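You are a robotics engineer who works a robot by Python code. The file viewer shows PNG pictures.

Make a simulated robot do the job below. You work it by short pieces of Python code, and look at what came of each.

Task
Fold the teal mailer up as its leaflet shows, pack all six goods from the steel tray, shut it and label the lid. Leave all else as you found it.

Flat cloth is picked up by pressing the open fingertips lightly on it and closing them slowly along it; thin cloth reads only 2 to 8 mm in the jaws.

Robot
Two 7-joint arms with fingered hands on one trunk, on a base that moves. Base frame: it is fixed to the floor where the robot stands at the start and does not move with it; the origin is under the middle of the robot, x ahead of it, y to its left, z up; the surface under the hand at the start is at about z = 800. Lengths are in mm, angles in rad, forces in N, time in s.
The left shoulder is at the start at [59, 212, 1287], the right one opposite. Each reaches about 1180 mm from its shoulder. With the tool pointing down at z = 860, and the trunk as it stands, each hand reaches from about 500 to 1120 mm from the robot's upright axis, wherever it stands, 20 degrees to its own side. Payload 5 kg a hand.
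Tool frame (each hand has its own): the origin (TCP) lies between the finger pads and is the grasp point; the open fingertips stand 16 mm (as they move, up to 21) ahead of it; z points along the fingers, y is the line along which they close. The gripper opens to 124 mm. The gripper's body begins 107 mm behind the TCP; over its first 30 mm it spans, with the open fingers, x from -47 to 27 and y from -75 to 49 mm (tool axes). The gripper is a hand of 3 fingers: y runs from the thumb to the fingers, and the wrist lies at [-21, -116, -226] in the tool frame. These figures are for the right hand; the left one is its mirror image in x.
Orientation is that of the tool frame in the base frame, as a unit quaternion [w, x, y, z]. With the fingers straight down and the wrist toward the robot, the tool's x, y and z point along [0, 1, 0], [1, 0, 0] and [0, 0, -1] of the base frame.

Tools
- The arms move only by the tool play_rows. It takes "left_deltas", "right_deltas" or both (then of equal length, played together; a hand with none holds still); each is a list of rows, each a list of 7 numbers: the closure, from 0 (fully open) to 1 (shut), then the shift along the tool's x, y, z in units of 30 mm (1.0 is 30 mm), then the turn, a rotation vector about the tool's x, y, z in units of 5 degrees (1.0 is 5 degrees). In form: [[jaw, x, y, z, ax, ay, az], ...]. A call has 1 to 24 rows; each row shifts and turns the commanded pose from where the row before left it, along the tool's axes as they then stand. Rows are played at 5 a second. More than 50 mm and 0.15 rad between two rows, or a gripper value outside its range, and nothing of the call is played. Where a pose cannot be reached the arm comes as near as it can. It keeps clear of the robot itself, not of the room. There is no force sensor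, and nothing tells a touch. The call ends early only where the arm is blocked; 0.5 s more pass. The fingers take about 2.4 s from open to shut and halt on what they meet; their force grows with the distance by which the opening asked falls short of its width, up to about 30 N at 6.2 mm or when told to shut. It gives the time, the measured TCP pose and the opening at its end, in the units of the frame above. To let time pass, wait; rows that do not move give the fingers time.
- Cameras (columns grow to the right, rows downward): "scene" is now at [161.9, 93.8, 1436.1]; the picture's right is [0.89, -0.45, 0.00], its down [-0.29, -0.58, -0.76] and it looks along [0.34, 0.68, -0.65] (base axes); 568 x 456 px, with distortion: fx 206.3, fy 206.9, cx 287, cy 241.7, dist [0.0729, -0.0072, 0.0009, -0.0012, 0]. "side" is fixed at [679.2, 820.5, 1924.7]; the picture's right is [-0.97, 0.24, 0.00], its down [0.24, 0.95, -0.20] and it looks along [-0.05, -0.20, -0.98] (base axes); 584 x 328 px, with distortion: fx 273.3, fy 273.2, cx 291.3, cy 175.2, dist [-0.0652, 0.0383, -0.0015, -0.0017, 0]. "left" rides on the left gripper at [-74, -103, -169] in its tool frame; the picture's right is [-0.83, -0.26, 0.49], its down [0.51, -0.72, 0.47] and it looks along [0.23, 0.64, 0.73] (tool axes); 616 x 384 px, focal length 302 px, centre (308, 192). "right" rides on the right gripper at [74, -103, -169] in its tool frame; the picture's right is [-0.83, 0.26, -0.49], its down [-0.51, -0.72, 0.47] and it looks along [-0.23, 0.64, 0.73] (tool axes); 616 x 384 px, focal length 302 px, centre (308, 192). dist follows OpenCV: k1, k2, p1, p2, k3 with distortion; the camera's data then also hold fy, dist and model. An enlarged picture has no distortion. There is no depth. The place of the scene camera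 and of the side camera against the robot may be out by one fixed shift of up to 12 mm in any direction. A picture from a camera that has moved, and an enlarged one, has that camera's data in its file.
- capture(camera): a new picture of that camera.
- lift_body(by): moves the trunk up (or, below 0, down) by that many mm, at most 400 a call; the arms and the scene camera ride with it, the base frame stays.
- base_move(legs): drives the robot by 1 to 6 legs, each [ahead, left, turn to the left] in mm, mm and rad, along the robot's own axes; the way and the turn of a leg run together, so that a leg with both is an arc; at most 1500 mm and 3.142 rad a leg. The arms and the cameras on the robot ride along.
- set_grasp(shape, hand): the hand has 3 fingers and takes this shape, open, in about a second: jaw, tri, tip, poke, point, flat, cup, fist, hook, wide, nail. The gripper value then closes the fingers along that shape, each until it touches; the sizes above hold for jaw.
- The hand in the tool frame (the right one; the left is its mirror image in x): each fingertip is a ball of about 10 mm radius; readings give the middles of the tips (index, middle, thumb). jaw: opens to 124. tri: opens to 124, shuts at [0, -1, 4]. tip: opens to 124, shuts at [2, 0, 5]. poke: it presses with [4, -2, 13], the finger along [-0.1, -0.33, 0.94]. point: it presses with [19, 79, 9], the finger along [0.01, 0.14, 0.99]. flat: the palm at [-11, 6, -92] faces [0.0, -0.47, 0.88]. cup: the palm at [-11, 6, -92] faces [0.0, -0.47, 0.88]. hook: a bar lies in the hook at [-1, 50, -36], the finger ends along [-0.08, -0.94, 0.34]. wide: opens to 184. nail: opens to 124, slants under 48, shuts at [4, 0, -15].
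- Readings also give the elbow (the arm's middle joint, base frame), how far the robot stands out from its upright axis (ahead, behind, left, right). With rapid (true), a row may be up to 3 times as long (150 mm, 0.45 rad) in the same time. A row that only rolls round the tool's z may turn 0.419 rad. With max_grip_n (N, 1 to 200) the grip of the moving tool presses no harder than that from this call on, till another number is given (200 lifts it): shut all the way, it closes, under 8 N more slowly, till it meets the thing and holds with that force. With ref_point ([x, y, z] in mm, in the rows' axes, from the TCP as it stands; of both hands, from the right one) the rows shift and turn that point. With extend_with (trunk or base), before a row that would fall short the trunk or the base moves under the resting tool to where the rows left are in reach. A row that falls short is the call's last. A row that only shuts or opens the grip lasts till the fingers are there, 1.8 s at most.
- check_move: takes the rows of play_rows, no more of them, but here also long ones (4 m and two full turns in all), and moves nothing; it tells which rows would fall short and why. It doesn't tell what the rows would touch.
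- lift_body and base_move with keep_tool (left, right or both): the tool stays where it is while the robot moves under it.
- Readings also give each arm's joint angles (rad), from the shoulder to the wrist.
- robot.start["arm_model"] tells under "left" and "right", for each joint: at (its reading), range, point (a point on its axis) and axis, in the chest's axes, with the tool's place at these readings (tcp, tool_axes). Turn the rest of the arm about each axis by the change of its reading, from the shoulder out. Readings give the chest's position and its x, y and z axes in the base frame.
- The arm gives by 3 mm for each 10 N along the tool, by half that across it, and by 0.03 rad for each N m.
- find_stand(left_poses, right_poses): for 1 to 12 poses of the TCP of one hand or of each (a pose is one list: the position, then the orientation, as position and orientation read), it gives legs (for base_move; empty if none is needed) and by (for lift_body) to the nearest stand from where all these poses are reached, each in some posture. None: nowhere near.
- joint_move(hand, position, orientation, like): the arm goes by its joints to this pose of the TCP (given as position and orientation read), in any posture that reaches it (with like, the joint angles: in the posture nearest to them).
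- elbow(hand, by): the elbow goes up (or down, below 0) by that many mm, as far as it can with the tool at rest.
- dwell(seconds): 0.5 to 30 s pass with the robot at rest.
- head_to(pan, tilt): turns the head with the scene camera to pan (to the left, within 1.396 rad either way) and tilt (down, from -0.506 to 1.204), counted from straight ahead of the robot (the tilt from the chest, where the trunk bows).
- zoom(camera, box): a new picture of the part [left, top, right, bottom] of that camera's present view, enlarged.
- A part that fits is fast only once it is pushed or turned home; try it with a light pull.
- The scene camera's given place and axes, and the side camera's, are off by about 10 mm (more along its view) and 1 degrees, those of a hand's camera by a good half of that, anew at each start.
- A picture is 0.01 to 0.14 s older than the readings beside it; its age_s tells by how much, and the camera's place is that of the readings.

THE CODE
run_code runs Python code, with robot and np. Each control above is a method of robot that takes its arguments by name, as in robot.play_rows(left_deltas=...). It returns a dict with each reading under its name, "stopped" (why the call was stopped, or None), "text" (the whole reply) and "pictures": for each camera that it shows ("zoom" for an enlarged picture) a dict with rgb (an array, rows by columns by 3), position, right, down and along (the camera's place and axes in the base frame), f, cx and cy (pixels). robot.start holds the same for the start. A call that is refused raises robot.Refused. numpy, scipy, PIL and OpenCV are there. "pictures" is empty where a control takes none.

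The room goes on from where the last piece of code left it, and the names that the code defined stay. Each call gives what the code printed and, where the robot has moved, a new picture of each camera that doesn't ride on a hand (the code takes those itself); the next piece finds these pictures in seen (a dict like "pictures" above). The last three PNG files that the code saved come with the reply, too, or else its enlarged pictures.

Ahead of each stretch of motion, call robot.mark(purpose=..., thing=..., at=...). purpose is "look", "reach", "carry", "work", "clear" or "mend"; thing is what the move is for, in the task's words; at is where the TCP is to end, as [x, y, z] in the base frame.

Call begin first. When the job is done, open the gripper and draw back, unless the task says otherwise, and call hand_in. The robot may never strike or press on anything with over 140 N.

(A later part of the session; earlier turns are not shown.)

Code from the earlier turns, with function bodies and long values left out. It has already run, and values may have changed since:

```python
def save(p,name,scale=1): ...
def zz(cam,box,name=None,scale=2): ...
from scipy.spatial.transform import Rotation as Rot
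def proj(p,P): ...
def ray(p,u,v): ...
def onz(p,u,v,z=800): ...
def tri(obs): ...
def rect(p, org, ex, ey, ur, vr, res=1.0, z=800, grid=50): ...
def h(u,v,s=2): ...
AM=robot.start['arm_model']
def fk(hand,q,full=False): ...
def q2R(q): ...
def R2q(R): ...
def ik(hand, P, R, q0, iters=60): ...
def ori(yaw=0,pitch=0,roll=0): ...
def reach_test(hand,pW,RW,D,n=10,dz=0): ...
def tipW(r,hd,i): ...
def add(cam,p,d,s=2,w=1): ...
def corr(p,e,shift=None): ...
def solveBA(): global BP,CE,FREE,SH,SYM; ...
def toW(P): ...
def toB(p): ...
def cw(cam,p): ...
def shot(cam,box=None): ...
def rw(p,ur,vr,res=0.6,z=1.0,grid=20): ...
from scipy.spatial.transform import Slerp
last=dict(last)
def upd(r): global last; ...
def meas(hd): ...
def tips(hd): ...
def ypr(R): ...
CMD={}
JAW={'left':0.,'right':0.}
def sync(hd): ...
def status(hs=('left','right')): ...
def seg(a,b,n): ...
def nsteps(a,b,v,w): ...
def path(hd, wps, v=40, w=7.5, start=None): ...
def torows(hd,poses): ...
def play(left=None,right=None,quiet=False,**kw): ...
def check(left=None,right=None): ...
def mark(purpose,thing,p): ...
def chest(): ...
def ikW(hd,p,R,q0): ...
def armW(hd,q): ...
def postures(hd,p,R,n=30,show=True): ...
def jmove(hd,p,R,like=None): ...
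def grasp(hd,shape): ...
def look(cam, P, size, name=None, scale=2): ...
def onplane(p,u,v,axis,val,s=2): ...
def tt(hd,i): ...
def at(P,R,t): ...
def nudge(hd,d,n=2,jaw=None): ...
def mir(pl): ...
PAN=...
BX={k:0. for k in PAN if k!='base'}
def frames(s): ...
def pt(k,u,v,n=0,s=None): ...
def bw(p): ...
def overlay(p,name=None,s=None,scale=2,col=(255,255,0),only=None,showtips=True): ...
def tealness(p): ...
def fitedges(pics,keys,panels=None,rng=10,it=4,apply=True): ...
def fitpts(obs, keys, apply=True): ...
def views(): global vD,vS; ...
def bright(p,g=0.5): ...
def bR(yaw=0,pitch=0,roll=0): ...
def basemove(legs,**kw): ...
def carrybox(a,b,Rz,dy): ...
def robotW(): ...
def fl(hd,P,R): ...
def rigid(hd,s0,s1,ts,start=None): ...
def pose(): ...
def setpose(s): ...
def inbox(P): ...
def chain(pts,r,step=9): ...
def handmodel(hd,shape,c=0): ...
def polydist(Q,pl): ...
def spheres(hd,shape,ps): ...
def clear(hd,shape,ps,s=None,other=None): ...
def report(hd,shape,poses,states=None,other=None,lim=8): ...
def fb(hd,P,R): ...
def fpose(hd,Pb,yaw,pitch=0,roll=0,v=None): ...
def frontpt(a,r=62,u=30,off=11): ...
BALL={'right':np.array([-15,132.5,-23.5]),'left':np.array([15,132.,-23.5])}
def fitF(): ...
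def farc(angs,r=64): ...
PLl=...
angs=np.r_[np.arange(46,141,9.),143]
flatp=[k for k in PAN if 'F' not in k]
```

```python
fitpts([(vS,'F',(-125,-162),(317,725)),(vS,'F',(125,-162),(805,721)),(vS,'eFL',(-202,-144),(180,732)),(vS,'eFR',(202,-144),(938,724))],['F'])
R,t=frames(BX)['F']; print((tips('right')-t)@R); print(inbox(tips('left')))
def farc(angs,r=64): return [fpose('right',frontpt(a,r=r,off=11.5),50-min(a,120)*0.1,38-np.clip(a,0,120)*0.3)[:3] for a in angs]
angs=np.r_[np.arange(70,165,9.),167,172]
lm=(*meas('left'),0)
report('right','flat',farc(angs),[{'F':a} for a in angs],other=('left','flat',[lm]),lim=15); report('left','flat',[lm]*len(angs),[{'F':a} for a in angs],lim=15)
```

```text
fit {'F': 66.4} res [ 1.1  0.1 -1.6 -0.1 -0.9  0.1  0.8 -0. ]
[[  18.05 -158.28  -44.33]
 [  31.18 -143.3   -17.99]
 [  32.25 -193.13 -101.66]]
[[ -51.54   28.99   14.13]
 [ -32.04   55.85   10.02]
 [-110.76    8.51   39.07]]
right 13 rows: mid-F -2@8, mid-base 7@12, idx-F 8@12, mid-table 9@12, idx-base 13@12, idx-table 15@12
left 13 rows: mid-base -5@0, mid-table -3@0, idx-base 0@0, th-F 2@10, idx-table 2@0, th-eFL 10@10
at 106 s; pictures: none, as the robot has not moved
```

```python
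def about(hd,Rn,P=None,n=3,start=None):
    p,R=start or CMD[hd]; P=p+R@BALL[hd] if P is None else P
    sl=Slerp([0,1],Rot.from_matrix([R,Rn])); loc=R.T@(P-p)
    return [(P-sl(t).as_matrix()@loc,sl(t).as_matrix(),JAW[hd]) for t in np.arange(1,n+1)/n]
angs=np.r_[np.arange(70,165,10.),167,173]
mark('work','front wall of the mailer',farc([173])[0][0])
play(left=about('left',CMD['left'][1]@Rot.from_euler('y',-12,degrees=True).as_matrix(),n=4),right=farc(angs))
print(inbox(tips('left')),inbox(tips('right')))
BX['F']=168; views(); fitedges([vS,vD],['x','y','yaw'],panels=flatp,rng=14); overlay(vS,'a.png'); overlay(vD,'b.png'); vL=shot('left'); overlay(vL,'c.png')
```

```text
left p [-157.6 -146.7  -18.7] ypr [-109.4    4.   -10.9] err [ 3.2 -0.1  9.2] [-0.3 -4.1  0.8] w 0.1 flat elb [-402. -458.  203.] q [ 1.23  0.4  -0.67  1.01  1.46 -1.71 -1.4 ]
   tips [[-51.2, -195.2, 21.8], [-30.0, -170.1, 10.3], [-110.5, -204.2, 52.7]] tool [[-16.2, 119.0, -29.8], [16.3, 129.8, -23.6], [-50.4, 68.4, -58.4]]
right p [  84.3 -373.8    1.2] ypr [34.4  6.3 -0.9] err [-0.9 -3.2  9.1] [4.1 1.6 1.5] w 0.0 flat elb [ 557. -658.  347.] q [ 1.48  1.   -1.72  2.2   0.4  -0.75  0.94]
   tips [[5.8, -287.2, 44.7], [19.1, -256.1, 49.5], [6.8, -352.4, 65.8]] tool [[15.4, 119.9, -30.7], [-13.2, 138.5, -33.0], [51.0, 68.2, -58.3]]
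[[ -52.66   30.49   21.76]
 [ -33.84   57.44   10.32]
 [-110.84   16.15   52.71]] [[  12.46  -55.96   44.66]
 [  22.87  -23.75   49.45]
 [  19.35 -120.82   65.83]]
fit {'x': -2.1, 'y': -225.9, 'yaw': -4.4} n [265, 267] med 0.48
at 109 s; pictures: scene, side, a.png, b.png, c.png
```

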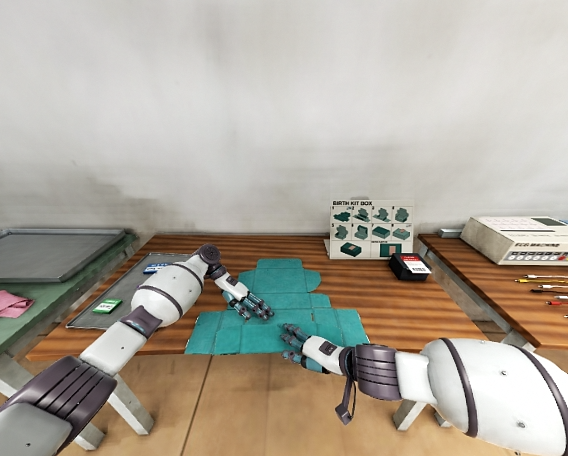

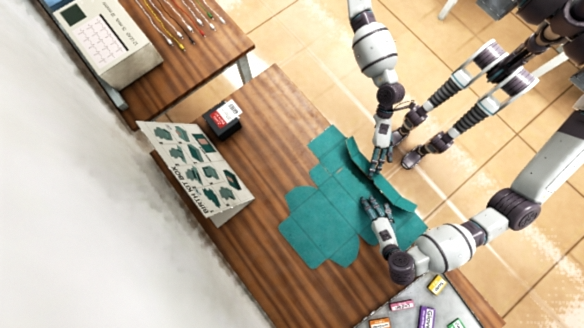

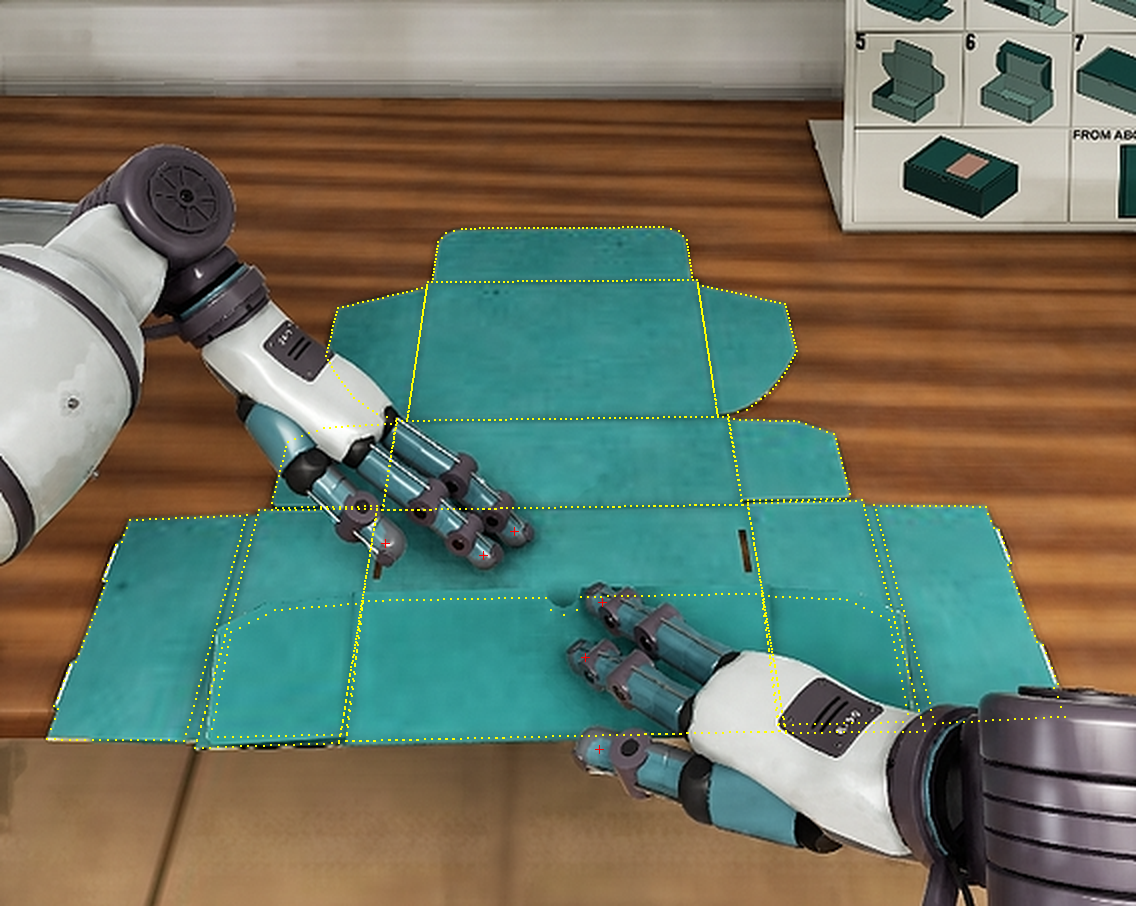

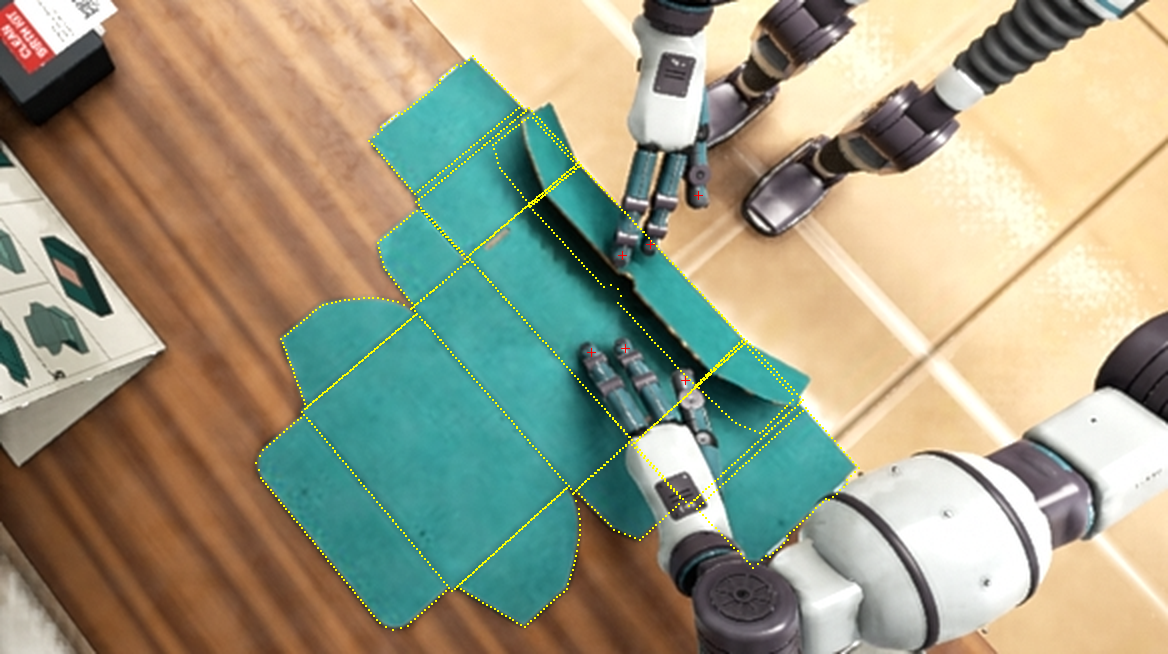

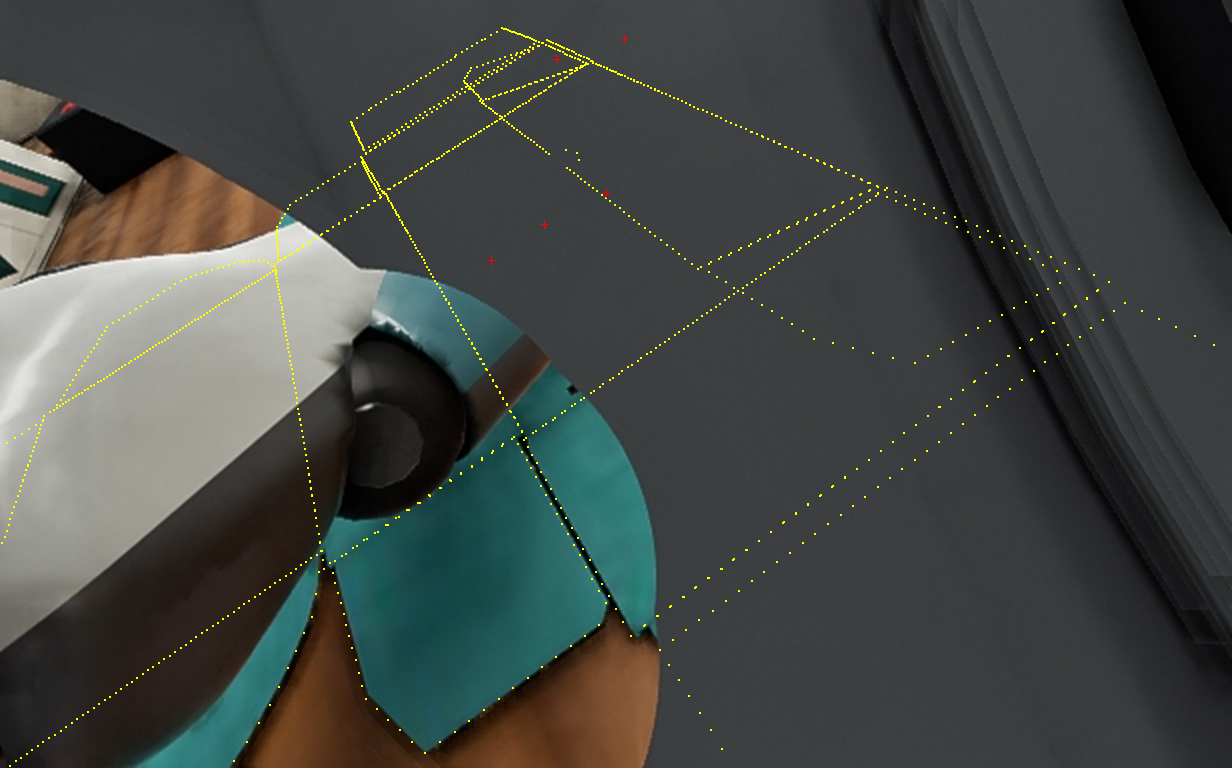

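```python
z1=look('side',bw([130,-50,30]),260,'a.png'); z2=look('scene',bw([-150,-50,25]),220,'b.png'); z3=look('side',bw([-140,-50,30]),260,'c.png')
BX['F']=140
fitpts([(vS,'F',(-11,-162),(548,591)),(vS,'F',(125,-162),(764,588)),(vS,'eFL',(-202,-144),(216,630)),(vS,'eFR',(202,-144),(905,612)),(vD,'eFR',(202,-144),(524,122)),(vD,'eFR',(202,-89),(548,103)),(vD,'eFL',(-202,-144),(795,405)),(vD,'eFL',(-202,-89),(810,380)),(vD,'F',(125,-162),(544,192)),(vD,'F',(-125,-162),(712,376))],['F','eFL','eFR'])
```

```text
fit {'F': 145.7, 'eFL': -24.3, 'eFR': -22.5} res [-2.  -3.4  3.  -4.1  1.1 -3.5 -2.  -0.7 -1.8 -3.5 -0.  -0.5 -0.5  1.6  2.7 -0.1 -0.4 -0.5  1.8 -0.7]
at 109 s; pictures: a.png, b.png, c.png
```

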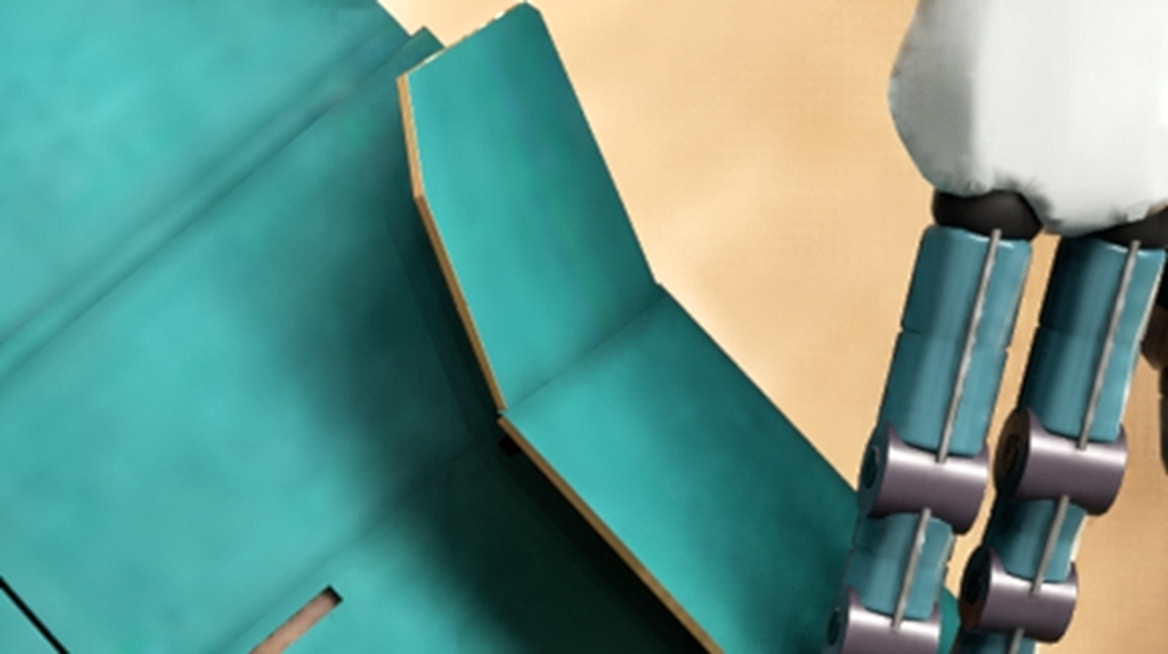

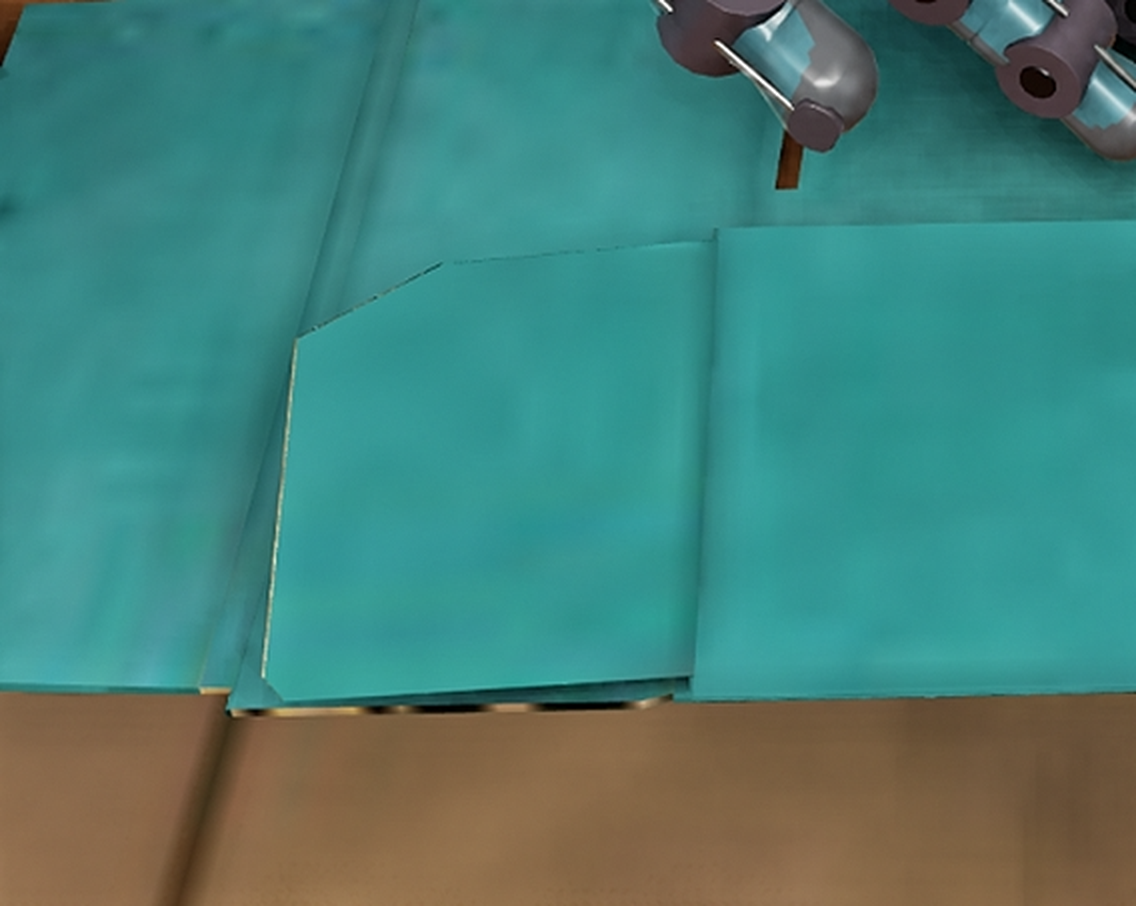

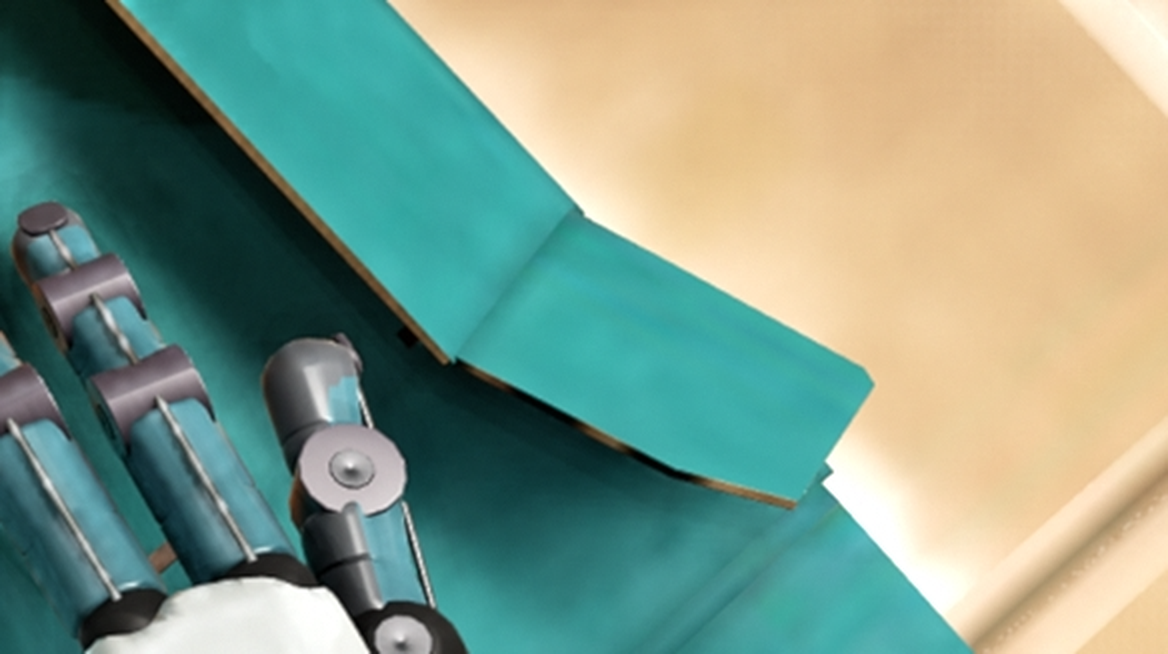

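```python
upd(robot.dwell(seconds=6)); status(('right',))
views(); save(vD,'b.png',2)
mark('clear','front wall of the mailer',farc([65])[0][0])
play(right=farc([160,147,135,123,111,100,89,78,68]))
views(); BX.update(F=75,eFL=0,eFR=0); overlay(vS,'a.png'); overlay(vD,'c.png')
```

```text
right p [  80.8 -368.3    6.2] ypr [35.   7.6 -1.3] err [-4.5  2.3 14.1] [5.3 2.1 2.1] w 0.0 flat elb [ 559. -658.  348.] q [ 1.48  1.   -1.71  2.21  0.38 -0.73  0.94]
   tips [[1.8, -283.4, 52.1], [21.0, -256.4, 48.3], [3.5, -349.1, 71.8]] tool [[15.4, 119.9, -30.7], [-15.7, 130.4, -24.8], [51.0, 68.2, -58.3]]
right p [  82.5 -446.8   -6.9] ypr [39.  17.5  0.1] err [ 0.7 -1.  -0.5] [-0.1  0.   0.3] w 0.0 flat elb [ 585. -749.  332.] q [ 1.22  1.15 -1.64  2.31 -0.06 -0.55  1.11]
   tips [[4.4, -374.9, 58.5], [21.1, -346.1, 56.0], [13.0, -442.0, 69.3]] tool [[15.4, 119.9, -30.7], [-15.7, 130.4, -24.8], [51.0, 68.2, -58.3]]
at 118 s; pictures: scene, side, b.png, a.png, c.png
```

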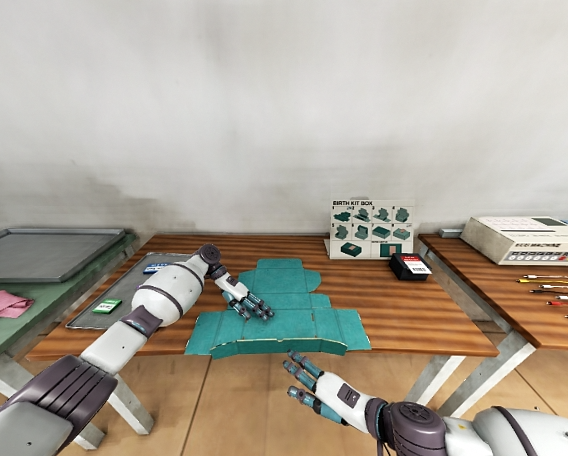

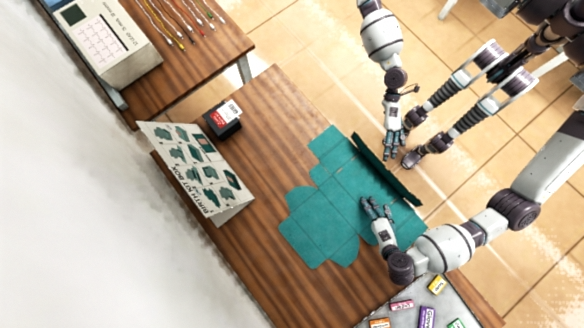

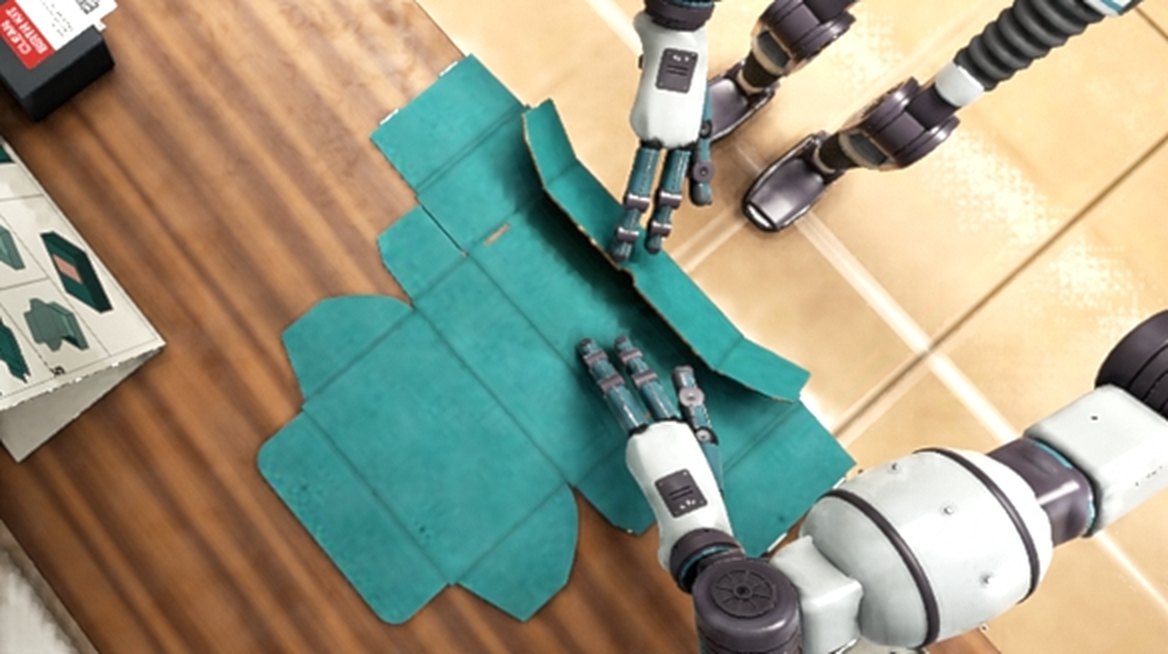

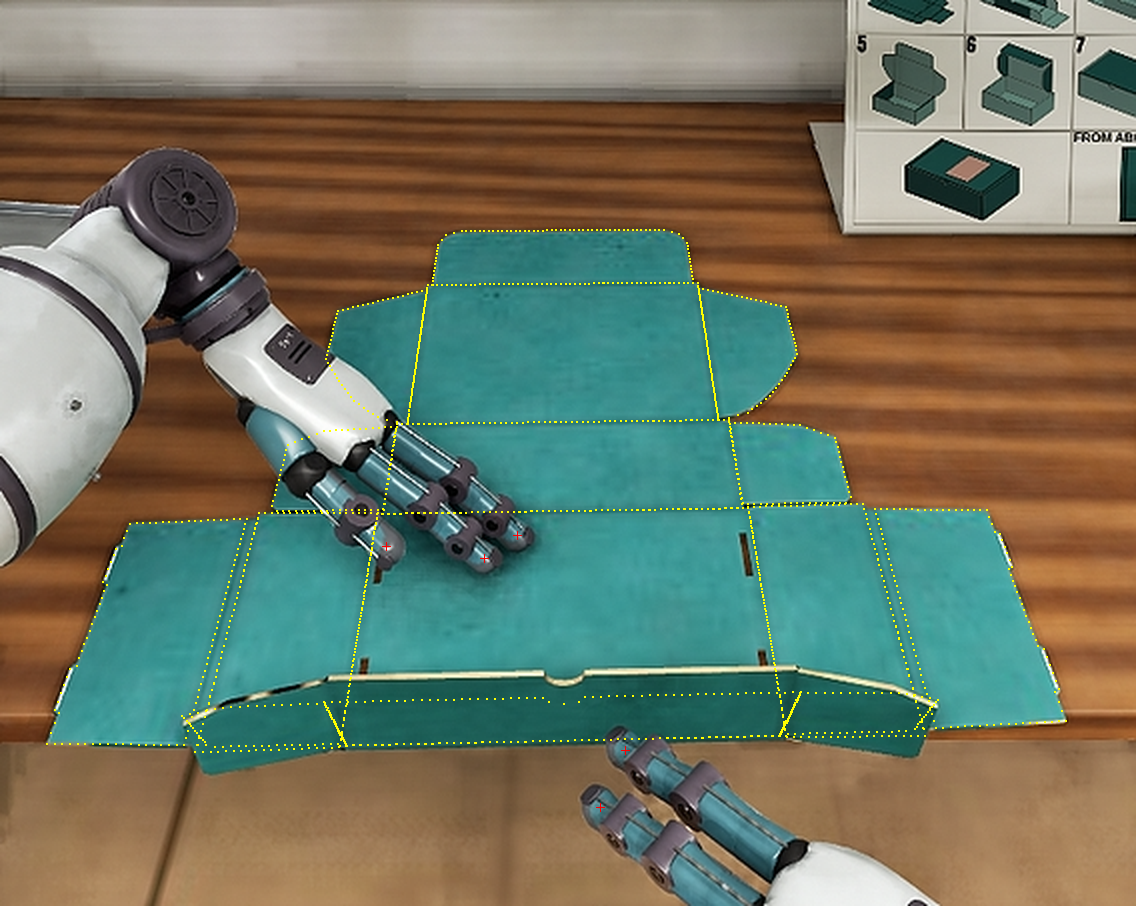

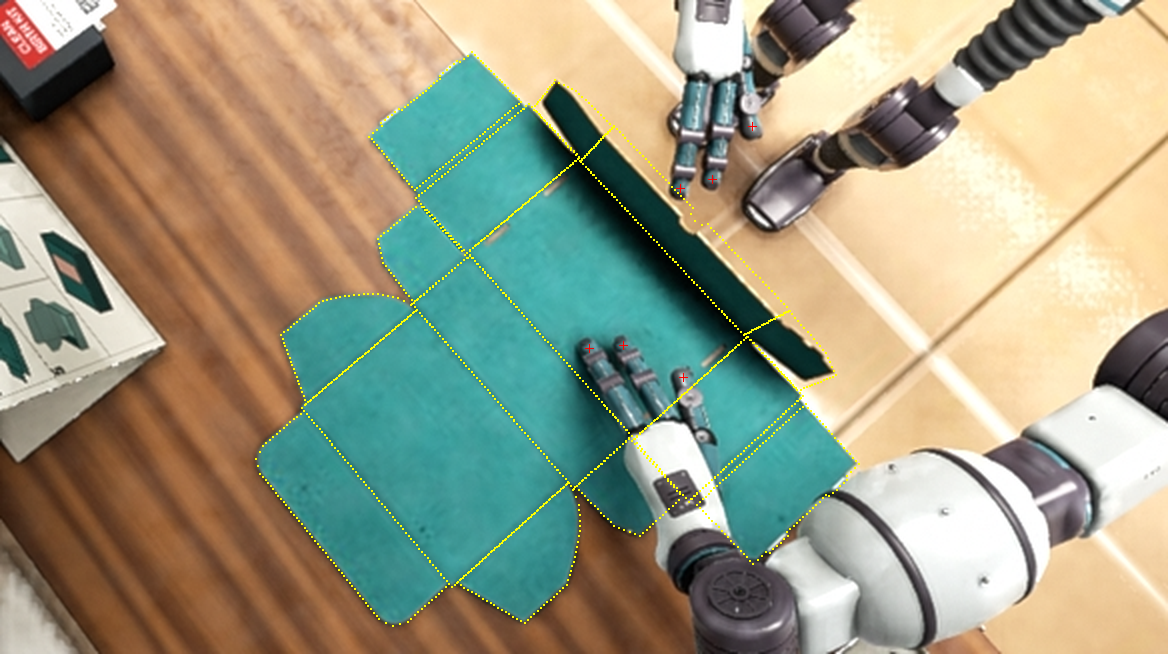

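```python
fitedges([vS,vD],['x','y','yaw'],panels=flatp,rng=10)
fitpts([(vS,'F',(-125,-162),(329,679)),(vS,'F',(125,-162),(797,668)),(vS,'F',(-11,-162),(546,674)),(vS,'eFL',(-202,-144),(184,721)),(vS,'eFR',(202,-144),(937,705)),(vS,'eFL',(-198,-84.5),(206,774)),(vS,'eFR',(198,-84.5),(917,757)),(vD,'eFR',(202,-144),(556,81)),(vD,'eFL',(-202,-144),(834,372))],['F','eFL','eFR'])
def edgev(u): 
    # table edge in the box frame at box u
    a=inbox([0,-288,0]);b=inbox([100,-297.88,0]); return a[1]+(u-a[0])*(b[1]-a[1])/(b[0]-a[0])
print(edgev(-250),edgev(0),edgev(250)); overlay(vS,'a.png')
```

```text
fit {'x': -2.2, 'y': -226.0, 'yaw': -4.4} n [246, 227] med 0.27
fit {'F': 84.4, 'eFL': -10.4, 'eFR': -10.0} res [-1.2 -1.6 -0.  -0.8 -1.7 -1.3 -1.   0.4 -0.2 -0.2  3.2 -2.3 -4.6 -2.4  2.2 -2.4  3.  -0.5]
-56.196132899131676 -61.453188484379496 -66.71024406962732
at 118 s; pictures: a.png
```

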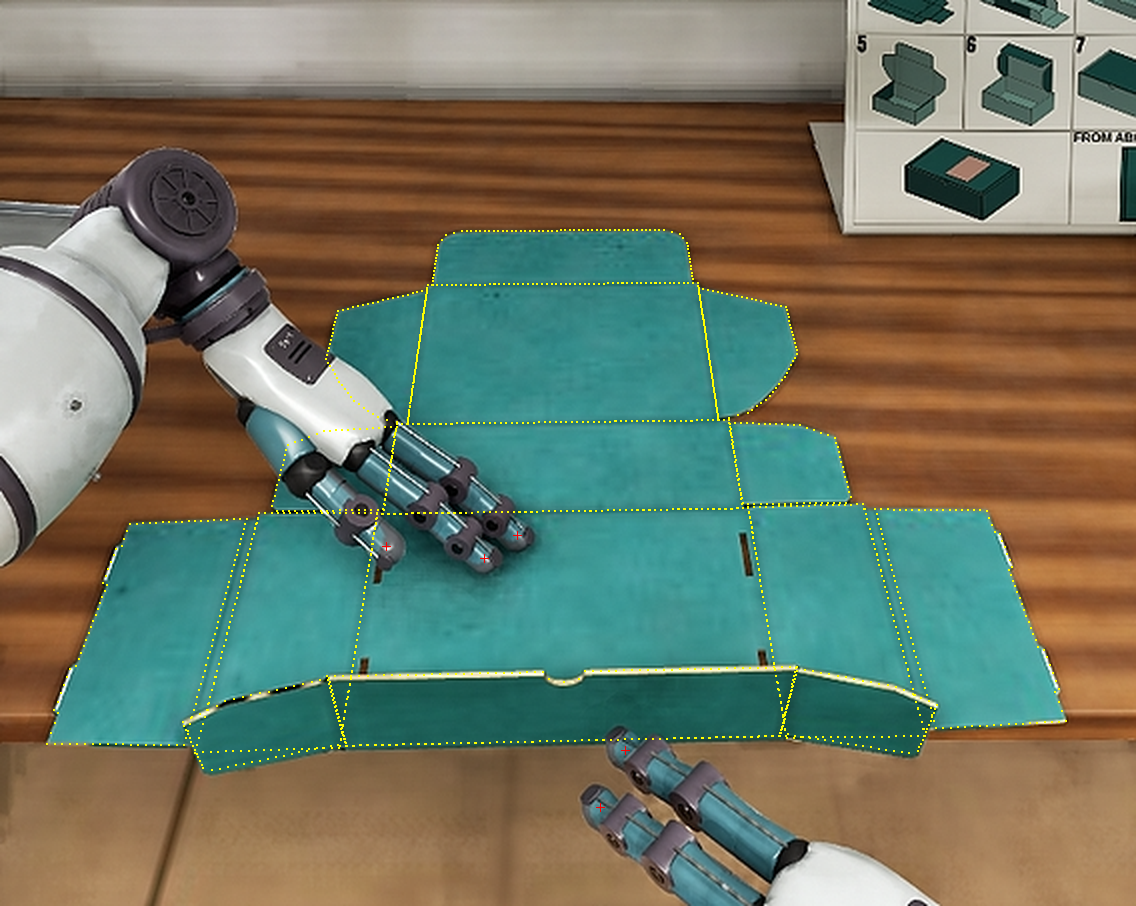

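```python
BX['F']=85.
def backpt(a,r=64,u=-90,off=11.5):
    a=np.radians(a); return [u,81+r*np.cos(a)+off*np.sin(a),1+r*np.sin(a)-off*np.cos(a)]
sav=dict(BX); setpose([-2,-246,-5.6])
def ikbest(hd,p,R,q0):
    q,e=ikW(hd,p,R,q0); rg=np.array(AM[hd]['range']); return q,e,np.minimum(q-rg[:,0],rg[:,1]-q).min()
q0=np.array(last['left_joint angles'])
for a,r,u in((5,145,-160),(45,145,-160),(90,145,-160),(90,64,-90),(115,64,-90),(143,64,-90)):
    res=[]
    for yaw in(-70,-80,-90,-100,-110):
        for pitch in(0,12,24):
            for roll in(0,-25,-50,-75):
                P=backpt(a,r,u); P[2]=max(P[2],13)
                ps=fpose('left',P,yaw,pitch,roll)[:3]
                c=clear('left','flat',ps,{**BX,'B':a if a>5 else 12})
                m1=min(v for k,v in c.items() if k[0] not in('mid','idx')); m2=min(v for k,v in c.items() if k[0]=='mid' and k[1]!='table'); m3=min(v for k,v in c.items() if k[0]=='idx')
                if m1>8 and m2>-4 and m3>-4:
                    q,e,mg=ikbest('left',ps[0],ps[1],q0)
                    res.append((yaw,pitch,roll,int(m1),int(m2),int(m3),'OK %.2f'%mg if e<3e-3 else 'no %.2f'%e))
    print(a,r,u,res)
BX.update(sav)
```

```text
5 145 -160 [(-70, 12, -50, 14, -1, -2, 'no 0.30'), (-80, 12, -50, 14, 0, -2, 'no 0.40'), (-90, 12, -50, 14, 0, -3, 'no 0.50'), (-100, 12, -50, 14, 0, -3, 'no 0.60'), (-110, 24, -25, 8, 1, -3, 'no 0.59')]
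45 145 -160 [(-70, 0, -75, 43, 0, -1, 'no 0.24'), (-70, 12, -50, 56, -2, 7, 'no 0.09'), (-70, 12, -75, 14, 0, -1, 'no 0.32'), (-70, 24, -50, 40, 0, 5, 'no 0.14'), (-80, 0, -50, 44, -2, 6, 'no 0.15'), (-80, 12, -50, 53, 0, 3, 'no 0.20'), (-80, 24, -25, 58, -3, 5, 'no 0.03'), (-80, 24, -50, 40, 0, 2, 'no 0.26'), (-90, 0, -50, 38, 0, 3, 'no 0.27'), (-90, 12, -50, 49, 0, 0, 'no 0.33'), (-90, 24, -25, 55, 0, 3, 'no 0.19'), (-90, 24, -50, 40, 0, -1, 'no 0.39'), (-100, 0, -50, 35, 0, 0, 'no 0.38'), (-100, 12, -25, 41, -1, 3, 'no 0.23'), (-100, 12, -50, 45, 0, -3, 'no 0.46'), (-100, 24, 0, 55, -3, -2, 'no 0.08'), (-100, 24, -25, 53, 0, 0, 'no 0.29'), (-110, 12, -25, 36, 0, 0, 'no 0.32'), (-110, 24, 0, 52, 0, -3, 'no 0.22'), (-110, 24, -25, 49, 0, -1, 'no 0.39')]
90 145 -160 [(-70, 0, -25, 39, -1, 2, 'OK 0.28'), (-70, 12, -25, 48, -2, 4, 'OK 0.36'), (-70, 24, -25, 53, -3, 6, 'OK 0.40'), (-70, 24, -50, 43, 0, -3, 'OK 0.07'), (-80, 0, -25, 38, 0, -2, 'OK 0.16'), (-80, 12, -25, 45, 0, 0, 'OK 0.21'), (-80, 24, -25, 50, 0, 1, 'OK 0.22'), (-90, 0, 0, 37, -1, 5, 'OK 0.36'), (-90, 0, -75, 29, -1, -3, 'no 0.22'), (-90, 12, 0, 49, -1, 5, 'OK 0.40'), (-90, 12, -75, 39, -1, -3, 'no 0.28'), (-90, 24, 0, 55, -1, 6, 'OK 0.42'), (-90, 24, -25, 48, 0, -1, 'OK 0.06'), (-90, 24, -75, 14, -1, -3, 'no 0.36'), (-100, 0, 0, 40, 0, 0, 'OK 0.26'), (-100, 0, -75, 34, -2, -1, 'no 0.33'), (-100, 12, 0, 51, 0, 1, 'OK 0.27'), (-100, 12, -75, 44, -2, 0, 'no 0.41'), (-100, 24, 0, 53, 0, 2, 'OK 0.25'), (-100, 24, -75, 14, -2, 0, 'no 0.48'), (-110, 0, 0, 45, 0, -2, 'OK 0.17'), (-110, 0, -75, 39, -2, 0, 'no 0.42'), (-110, 12, 0, 50, 0, -1, 'OK 0.15'), (-110, 12, -75, 49, -2, 1, 'no 0.50'), (-110, 24, 0, 52, 0, 0, 'OK 0.10'), (-110, 24, -75, 14, -2, 3, 'no 0.82')]
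90 64 -90 [(-80, 24, -25, 8, 0, 0, 'OK 0.32'), (-90, 0, -75, 13, -1, -3, 'no 0.20'), (-90, 24, 0, 8, -1, 5, 'OK 0.52'), (-100, 0, -75, 23, -2, -1, 'no 0.49'), (-110, 0, -75, 33, -2, 0, 'no 0.61')]
115 64 -90 [(-70, 0, -75, 23, -1, 7, 'OK 0.06'), (-80, 0, -75, 33, -1, 8, 'no 0.01'), (-80, 24, 0, 8, -2, 4, 'OK 0.71'), (-90, 0, -50, 13, -1, -3, 'OK 0.00'), (-90, 0, -75, 35, -1, 9, 'no 0.14'), (-90, 24, 0, 12, 0, -2, 'OK 0.54'), (-100, 0, -50, 23, -2, -1, 'no 0.01'), (-100, 0, -75, 35, -2, 11, 'no 0.25'), (-100, 12, -50, 19, -2, -2, 'no 0.08'), (-100, 24, -50, 8, -1, -2, 'no 0.30'), (-110, 0, -50, 33, -2, 0, 'no 0.09'), (-110, 0, -75, 35, -2, 12, 'no 0.56'), (-110, 12, -50, 31, -2, 0, 'no 0.28'), (-110, 24, -50, 8, -2, 0, 'no 0.26')]
143 64 -90 [(-70, 0, -50, 34, -1, 10, 'OK 0.19'), (-70, 0, -75, 20, 0, 20, 'OK 0.01'), (-70, 12, -50, 20, 0, 6, 'OK 0.21'), (-80, 0, -25, 11, -1, -2, 'OK 0.31'), (-80, 0, -50, 40, -1, 10, 'OK 0.05'), (-80, 0, -75, 20, -1, 21, 'OK 0.00'), (-80, 12, -50, 27, -1, 7, 'OK 0.05'), (-90, 0, -25, 17, -1, -1, 'OK 0.20'), (-90, 0, -50, 46, -1, 11, 'OK 0.00'), (-90, 0, -75, 20, -1, 22, 'no 0.09'), (-90, 12, -50, 35, -1, 9, 'OK 0.00'), (-100, 0, -25, 24, -2, 0, 'OK 0.10'), (-100, 0, -50, 52, -2, 12, 'OK 0.00'), (-100, 0, -75, 20, -1, 23, 'no 0.20'), (-100, 12, -25, 14, -1, -2, 'OK 0.10'), (-100, 12, -50, 43, -1, 10, 'no 0.03'), (-110, 0, -25, 31, -2, 0, 'OK 0.02'), (-110, 0, -50, 59, -2, 13, 'no 0.03'), (-110, 0, -75, 20, -1, 24, 'no 0.29'), (-110, 12, -25, 24, -2, 0, 'OK 0.00'), (-110, 12, -50, 49, -1, 12, 'no 0.12'), (-110, 24, -25, 18, -1, -1, 'OK 0.00')]
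at 118 s; pictures: none, as the robot has not moved
```

```python
def signed(hd,shape,ps,panels,s,side=-1):
    # least signed gap of each hand part to the outer (side=-1) or inner face of these panels
    F=frames(s); out={}
    for k,(C,r) in spheres(hd,shape,ps).items():
        best=1e3
        for n in panels:
            R,t=F[n]; Q=(C-t)@R; lat=polydist(np.c_[Q[:,:2],np.zeros(len(Q))],PAN[n][3]); z=side*Q[:,2]-1.5
            g=np.where(lat<r,z-np.sqrt(np.maximum(r*r-lat*lat,0)),np.where(z>0,np.hypot(lat,z)-r,lat-r))
            best=min(best,g.min())
        out[k]=best
    return out
def touch(hd,shape,c,tip,R,panel,uv,panels,s,parts=('mid','idx'),side=-1,gap=0):
    Rp,t=frames(s)[panel]; n=side*Rp[:,2]; p=Rp@np.array([*uv,0.])+t+n*11.5-R@np.asarray(tip,float)
    for i in range(4):
        g=signed(hd,shape,(p,R,c),panels,s,side); p=p+n*(gap-min(g[k] for k in parts))
    return (p,R,c),signed(hd,shape,(p,R,c),panels,s,side)
def tablegap(hd,shape,ps): return {k:(C[:,2]-r).min() for k,(C,r) in spheres(hd,shape,ps).items()}
BACK=['B','lid','tuck','dL','dR','eBL','eBR']
sav=dict(BX); setpose([-2,-246,-5.6])
IB={'left':np.array([-16,121,-29.]),'right':np.array([15.5,121,-29.])}
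for a in(15,30,60,90,115,133):
    s={**BX,'B':a}; res=[]
    for yaw,pitch,roll in((-80,20,0),(-90,20,0),(-90,20,-20),(-90,10,0),(-100,20,0),(-90,0,-25),(-80,0,-25),(-90,10,-25)):
        ps,g=touch('left','flat',0,IB['left'],bR(yaw,pitch,roll),'dL',(-160,232),BACK,s)
        q,e,mg=ikbest('left',ps[0],ps[1],q0)
        res.append(((yaw,pitch,roll),int(g['idx']),int(g['mid']),int(g['th']),int(min(g['palm'],g['cam'],g['wrist'])),int(min(tablegap('left','flat',ps).values())),'OK%.2f'%mg if e<3e-3 else 'no%.2f'%e))
    print(a,res)
q1=np.array(last['right_joint angles'])
for a in(125,133,145):
    s={**BX,'B':a}; res=[]
    for yaw,pitch,roll in((90,0,0),(90,20,0),(70,10,0),(70,10,15),(50,0,0),(90,20,15)):
        ps,g=touch('right','jaw',1,(0,0,6),bR(yaw,pitch,roll),'B',(60,145),BACK,s,parts=('mid','idx','th'))
        q,e,mg=ikbest('right',ps[0],ps[1],q1)
        res.append(((yaw,pitch,roll),{k:int(v) for k,v in g.items()},'OK%.2f'%mg if e<3e-3 else 'no%.2f'%e))
    print(a,res)
BX.update(sav)
```

```text
15 [((-80, 20, 0), 0, 6, 26, 47, 2, 'no0.30'), ((-90, 20, 0), 0, 4, 28, 43, 3, 'no0.19'), ((-90, 20, -20), 0, 12, 24, 39, -2, 'no0.40'), ((-90, 10, 0), 0, 5, 25, 35, -6, 'no0.13'), ((-100, 20, 0), 0, 2, 28, 36, 4, 'no0.33'), ((-90, 0, -25), 0, 13, 11, 26, -24, 'no0.35'), ((-80, 0, -25), 0, 15, 11, 33, -23, 'no0.23'), ((-90, 10, -25), 0, 14, 18, 33, -13, 'no0.40')]
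30 [((-80, 20, 0), 0, 14, 23, 47, 41, 'OK0.43'), ((-90, 20, 0), 0, 11, 25, 43, 43, 'no0.12'), ((-90, 20, -20), 0, 19, 21, 42, 38, 'no0.32'), ((-90, 10, 0), 0, 11, 21, 35, 35, 'no0.06'), ((-100, 20, 0), 0, 10, 25, 37, 45, 'no0.25'), ((-90, 0, -25), 0, 19, 9, 29, 21, 'no0.27'), ((-80, 0, -25), 0, 21, 5, 34, 19, 'no0.15'), ((-90, 10, -25), 0, 20, 15, 36, 29, 'no0.32')]
60 [((-80, 20, 0), 0, 24, 13, 47, 107, 'OK0.54'), ((-90, 20, 0), 0, 24, 17, 47, 109, 'OK0.38'), ((-90, 20, -20), 0, 28, 18, 48, 103, 'no0.08'), ((-90, 10, 0), 0, 23, 13, 39, 105, 'OK0.39'), ((-100, 20, 0), 0, 23, 21, 46, 111, 'no0.01'), ((-90, 0, -25), 0, 29, 9, 32, 94, 'no0.03'), ((-80, 0, -25), 0, 30, 4, 34, 91, 'OK0.19'), ((-90, 10, -25), 0, 29, 15, 41, 97, 'no0.08')]
90 [((-80, 20, 0), 0, 30, 8, 47, 139, 'OK0.56'), ((-90, 20, 0), 0, 29, 15, 50, 139, 'OK0.41'), ((-90, 20, -20), 0, 26, 18, 56, 129, 'OK0.14'), ((-90, 10, 0), 0, 30, 12, 42, 136, 'OK0.39'), ((-100, 20, 0), 0, 27, 20, 53, 139, 'OK0.26'), ((-90, 0, -25), 0, 24, 9, 47, 121, 'OK0.06'), ((-80, 0, -25), 0, 26, 4, 42, 121, 'OK0.17'), ((-90, 10, -25), 0, 24, 15, 53, 124, 'OK0.08')]
115 [((-80, 20, 0), 0, 27, 8, 49, 130, 'OK0.61'), ((-90, 20, 0), 0, 26, 15, 54, 129, 'OK0.45'), ((-90, 20, -20), 0, 19, 18, 62, 120, 'OK0.18'), ((-90, 10, 0), 0, 25, 12, 51, 127, 'OK0.43'), ((-100, 20, 0), 0, 24, 20, 60, 129, 'OK0.30'), ((-90, 0, -25), 0, 14, 10, 63, 112, 'OK0.09'), ((-80, 0, -25), 0, 16, 4, 56, 112, 'OK0.20'), ((-90, 10, -25), 0, 15, 15, 64, 115, 'OK0.11')]
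133 [((-80, 20, 0), 0, 22, 8, 53, 106, 'OK0.66'), ((-90, 20, 0), 0, 20, 15, 58, 106, 'OK0.50'), ((-90, 20, -20), 0, 11, 19, 64, 97, 'OK0.22'), ((-90, 10, 0), 0, 19, 12, 59, 104, 'OK0.48'), ((-100, 20, 0), 0, 18, 20, 63, 106, 'OK0.34'), ((-90, 0, -25), 0, 5, 19, 71, 89, 'OK0.13'), ((-80, 0, -25), 0, 6, 11, 65, 89, 'OK0.24'), ((-90, 10, -25), 0, 6, 19, 68, 92, 'OK0.15')]
125 [((90, 0, 0), {'palm': 49, 'wrist': 94, 'cam': 48, 'idx': 0, 'th': 6, 'mid': 20}, 'OK0.05'), ((90, 20, 0), {'palm': 52, 'wrist': 73, 'cam': 24, 'idx': 0, 'th': 3, 'mid': 20}, 'OK0.01'), ((70, 10, 0), {'palm': 56, 'wrist': 53, 'cam': 22, 'idx': 0, 'th': 0, 'mid': 19}, 'OK0.00'), ((70, 10, 15), {'palm': 76, 'wrist': 82, 'cam': 42, 'idx': 1, 'th': 0, 'mid': 17}, 'OK0.02'), ((50, 0, 0), {'palm': 64, 'wrist': 44, 'cam': -9, 'idx': 4, 'th': 0, 'mid': 20}, 'OK0.57'), ((90, 20, 15), {'palm': 72, 'wrist': 102, 'cam': 63, 'idx': 0, 'th': 1, 'mid': 16}, 'OK0.02')]
133 [((90, 0, 0), {'palm': 60, 'wrist': 111, 'cam': 68, 'idx': 0, 'th': 6, 'mid': 18}, 'OK0.04'), ((90, 20, 0), {'palm': 64, 'wrist': 85, 'cam': 39, 'idx': 0, 'th': 1, 'mid': 18}, 'OK0.01'), ((70, 10, 0), {'palm': 68, 'wrist': 72, 'cam': 33, 'idx': 1, 'th': 0, 'mid': 18}, 'OK0.00'), ((70, 10, 15), {'palm': 85, 'wrist': 96, 'cam': 61, 'idx': 2, 'th': 0, 'mid': 15}, 'OK0.02'), ((50, 0, 0), {'palm': 80, 'wrist': 73, 'cam': 21, 'idx': 4, 'th': 0, 'mid': 18}, 'OK0.58'), ((90, 20, 15), {'palm': 81, 'wrist': 111, 'cam': 79, 'idx': 0, 'th': 0, 'mid': 13}, 'OK0.02')]
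145 [((90, 0, 0), {'palm': 74, 'wrist': 130, 'cam': 104, 'idx': 0, 'th': 4, 'mid': 14}, 'OK0.04'), ((90, 20, 0), {'palm': 79, 'wrist': 101, 'cam': 64, 'idx': 0, 'th': 0, 'mid': 14}, 'OK0.01'), ((70, 10, 0), {'palm': 82, 'wrist': 96, 'cam': 61, 'idx': 1, 'th': 0, 'mid': 15}, 'OK0.00'), ((70, 10, 15), {'palm': 96, 'wrist': 111, 'cam': 96, 'idx': 3, 'th': 0, 'mid': 11}, 'OK0.01'), ((50, 0, 0), {'palm': 90, 'wrist': 100, 'cam': 66, 'idx': 3, 'th': 0, 'mid': 14}, 'OK0.59'), ((90, 20, 15), {'palm': 93, 'wrist': 117, 'cam': 102, 'idx': 2, 'th': 0, 'mid': 11}, 'OK0.03')]
at 118 s; pictures: none, as the robot has not moved
```

```python
def ipose(hd,Pb,yaw,pitch=0,roll=0,v=None):
    R=bR(yaw,pitch,roll); return (at(bw(Pb),R,IB[hd]),R,0,v)
def tpose(Pb,yaw,pitch=0,roll=0,c=None,v=None): return (bw(Pb),bR(yaw,pitch,roll),c,v)
PLl=path('left',[(CMD['left'][0]+[0,0,35],None,None,18),ipose('left',[-150,95,70],-95,8),ipose('left',[-228,122,40],-82,18)])
PLr=path('right',[(CMD['right'][0]+[0,-8,35],None,None,30),tpose([10,-215,95],15,8),tpose([-35,-176,125],0,5)])
report('left','flat',PLl,lim=15); report('right','flat',PLr,lim=15,other=('left','flat',PLl)); report('right','jaw',[PLr[-1]],lim=25)
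check(left=PLl,right=PLr)
```

```text
left 8 rows: mid-base -5@0, mid-table -3@0, idx-base 8@0, idx-table 10@0
right 9 rows: 
right 1 rows: 
every row is in reach
left fingertips at the last pose, as now bent (base frame): [[345.0, 969.0, 840.0], [378.0, 975.0, 838.0], [285.0, 997.0, 851.0]]
right fingertips at the last pose, as now bent (base frame): [[259.0, 729.0, 966.0], [283.0, 706.0, 960.0], [197.0, 738.0, 989.0]]
at 118 s; pictures: scene, side
```

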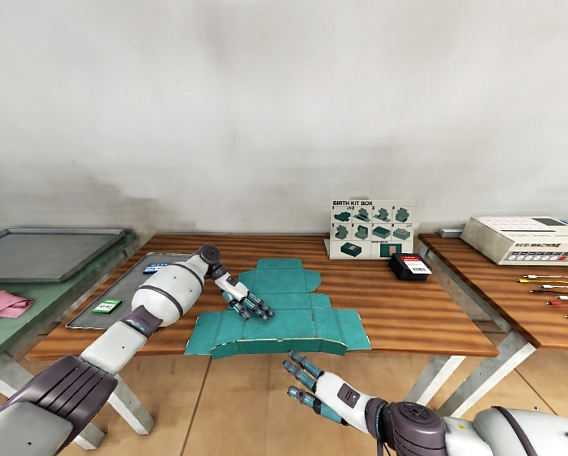

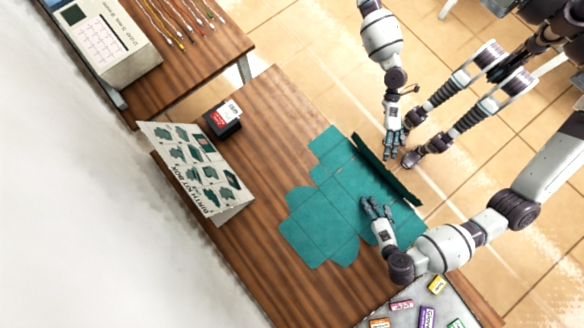

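```python
for P,pi in(([-35,-176,55],0),([-35,-217,40],20),([20,-217,40],20),([20,-197,40],20)):
    ps=tpose(P,0,pi,0,0)[:3]; check(right=[PLr[-1],ps]); print(ikbest('right',ps[0],ps[1],np.array([1.1,.7,-1.4,2.3,0,-1.5,1.4])))
```

```text
every row is in reach
right fingertips at the last pose, as now bent (base frame): [[261.0, 730.0, 886.0], [286.0, 707.0, 879.0], [201.0, 740.0, 913.0]]
(array([ 1.16,  0.52, -1.32,  2.28,  0.25, -1.77,  1.38]), np.float64(1.1774821876056479e-06), np.float64(0.23245731828927774))
every row is in reach
right fingertips at the last pose, as now bent (base frame): [[208.0, 705.0, 910.0], [234.0, 683.0, 907.0], [143.0, 712.0, 918.0]]
(array([ 1.03,  0.54, -1.53,  2.36, -0.34, -1.77,  1.44]), np.float64(1.615749313222821e-06), np.float64(0.15172959161068))
every row is in reach
right fingertips at the last pose, as now bent (base frame): [[232.0, 655.0, 910.0], [258.0, 633.0, 907.0], [166.0, 662.0, 918.0]]
(array([ 1.01,  0.68, -1.51,  2.42, -0.34, -1.69,  1.46]), np.float64(0.000946450289994465), np.float64(0.0894077318851969))
every row is in reach
right fingertips at the last pose, as now bent (base frame): [[250.0, 664.0, 910.0], [276.0, 642.0, 907.0], [184.0, 671.0, 918.0]]
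(array([ 1.03,  0.68, -1.49,  2.39, -0.3 , -1.66,  1.45]), np.float64(0.00046673204919537523), np.float64(0.11849206756552677))
at 118 s; pictures: scene, side
```

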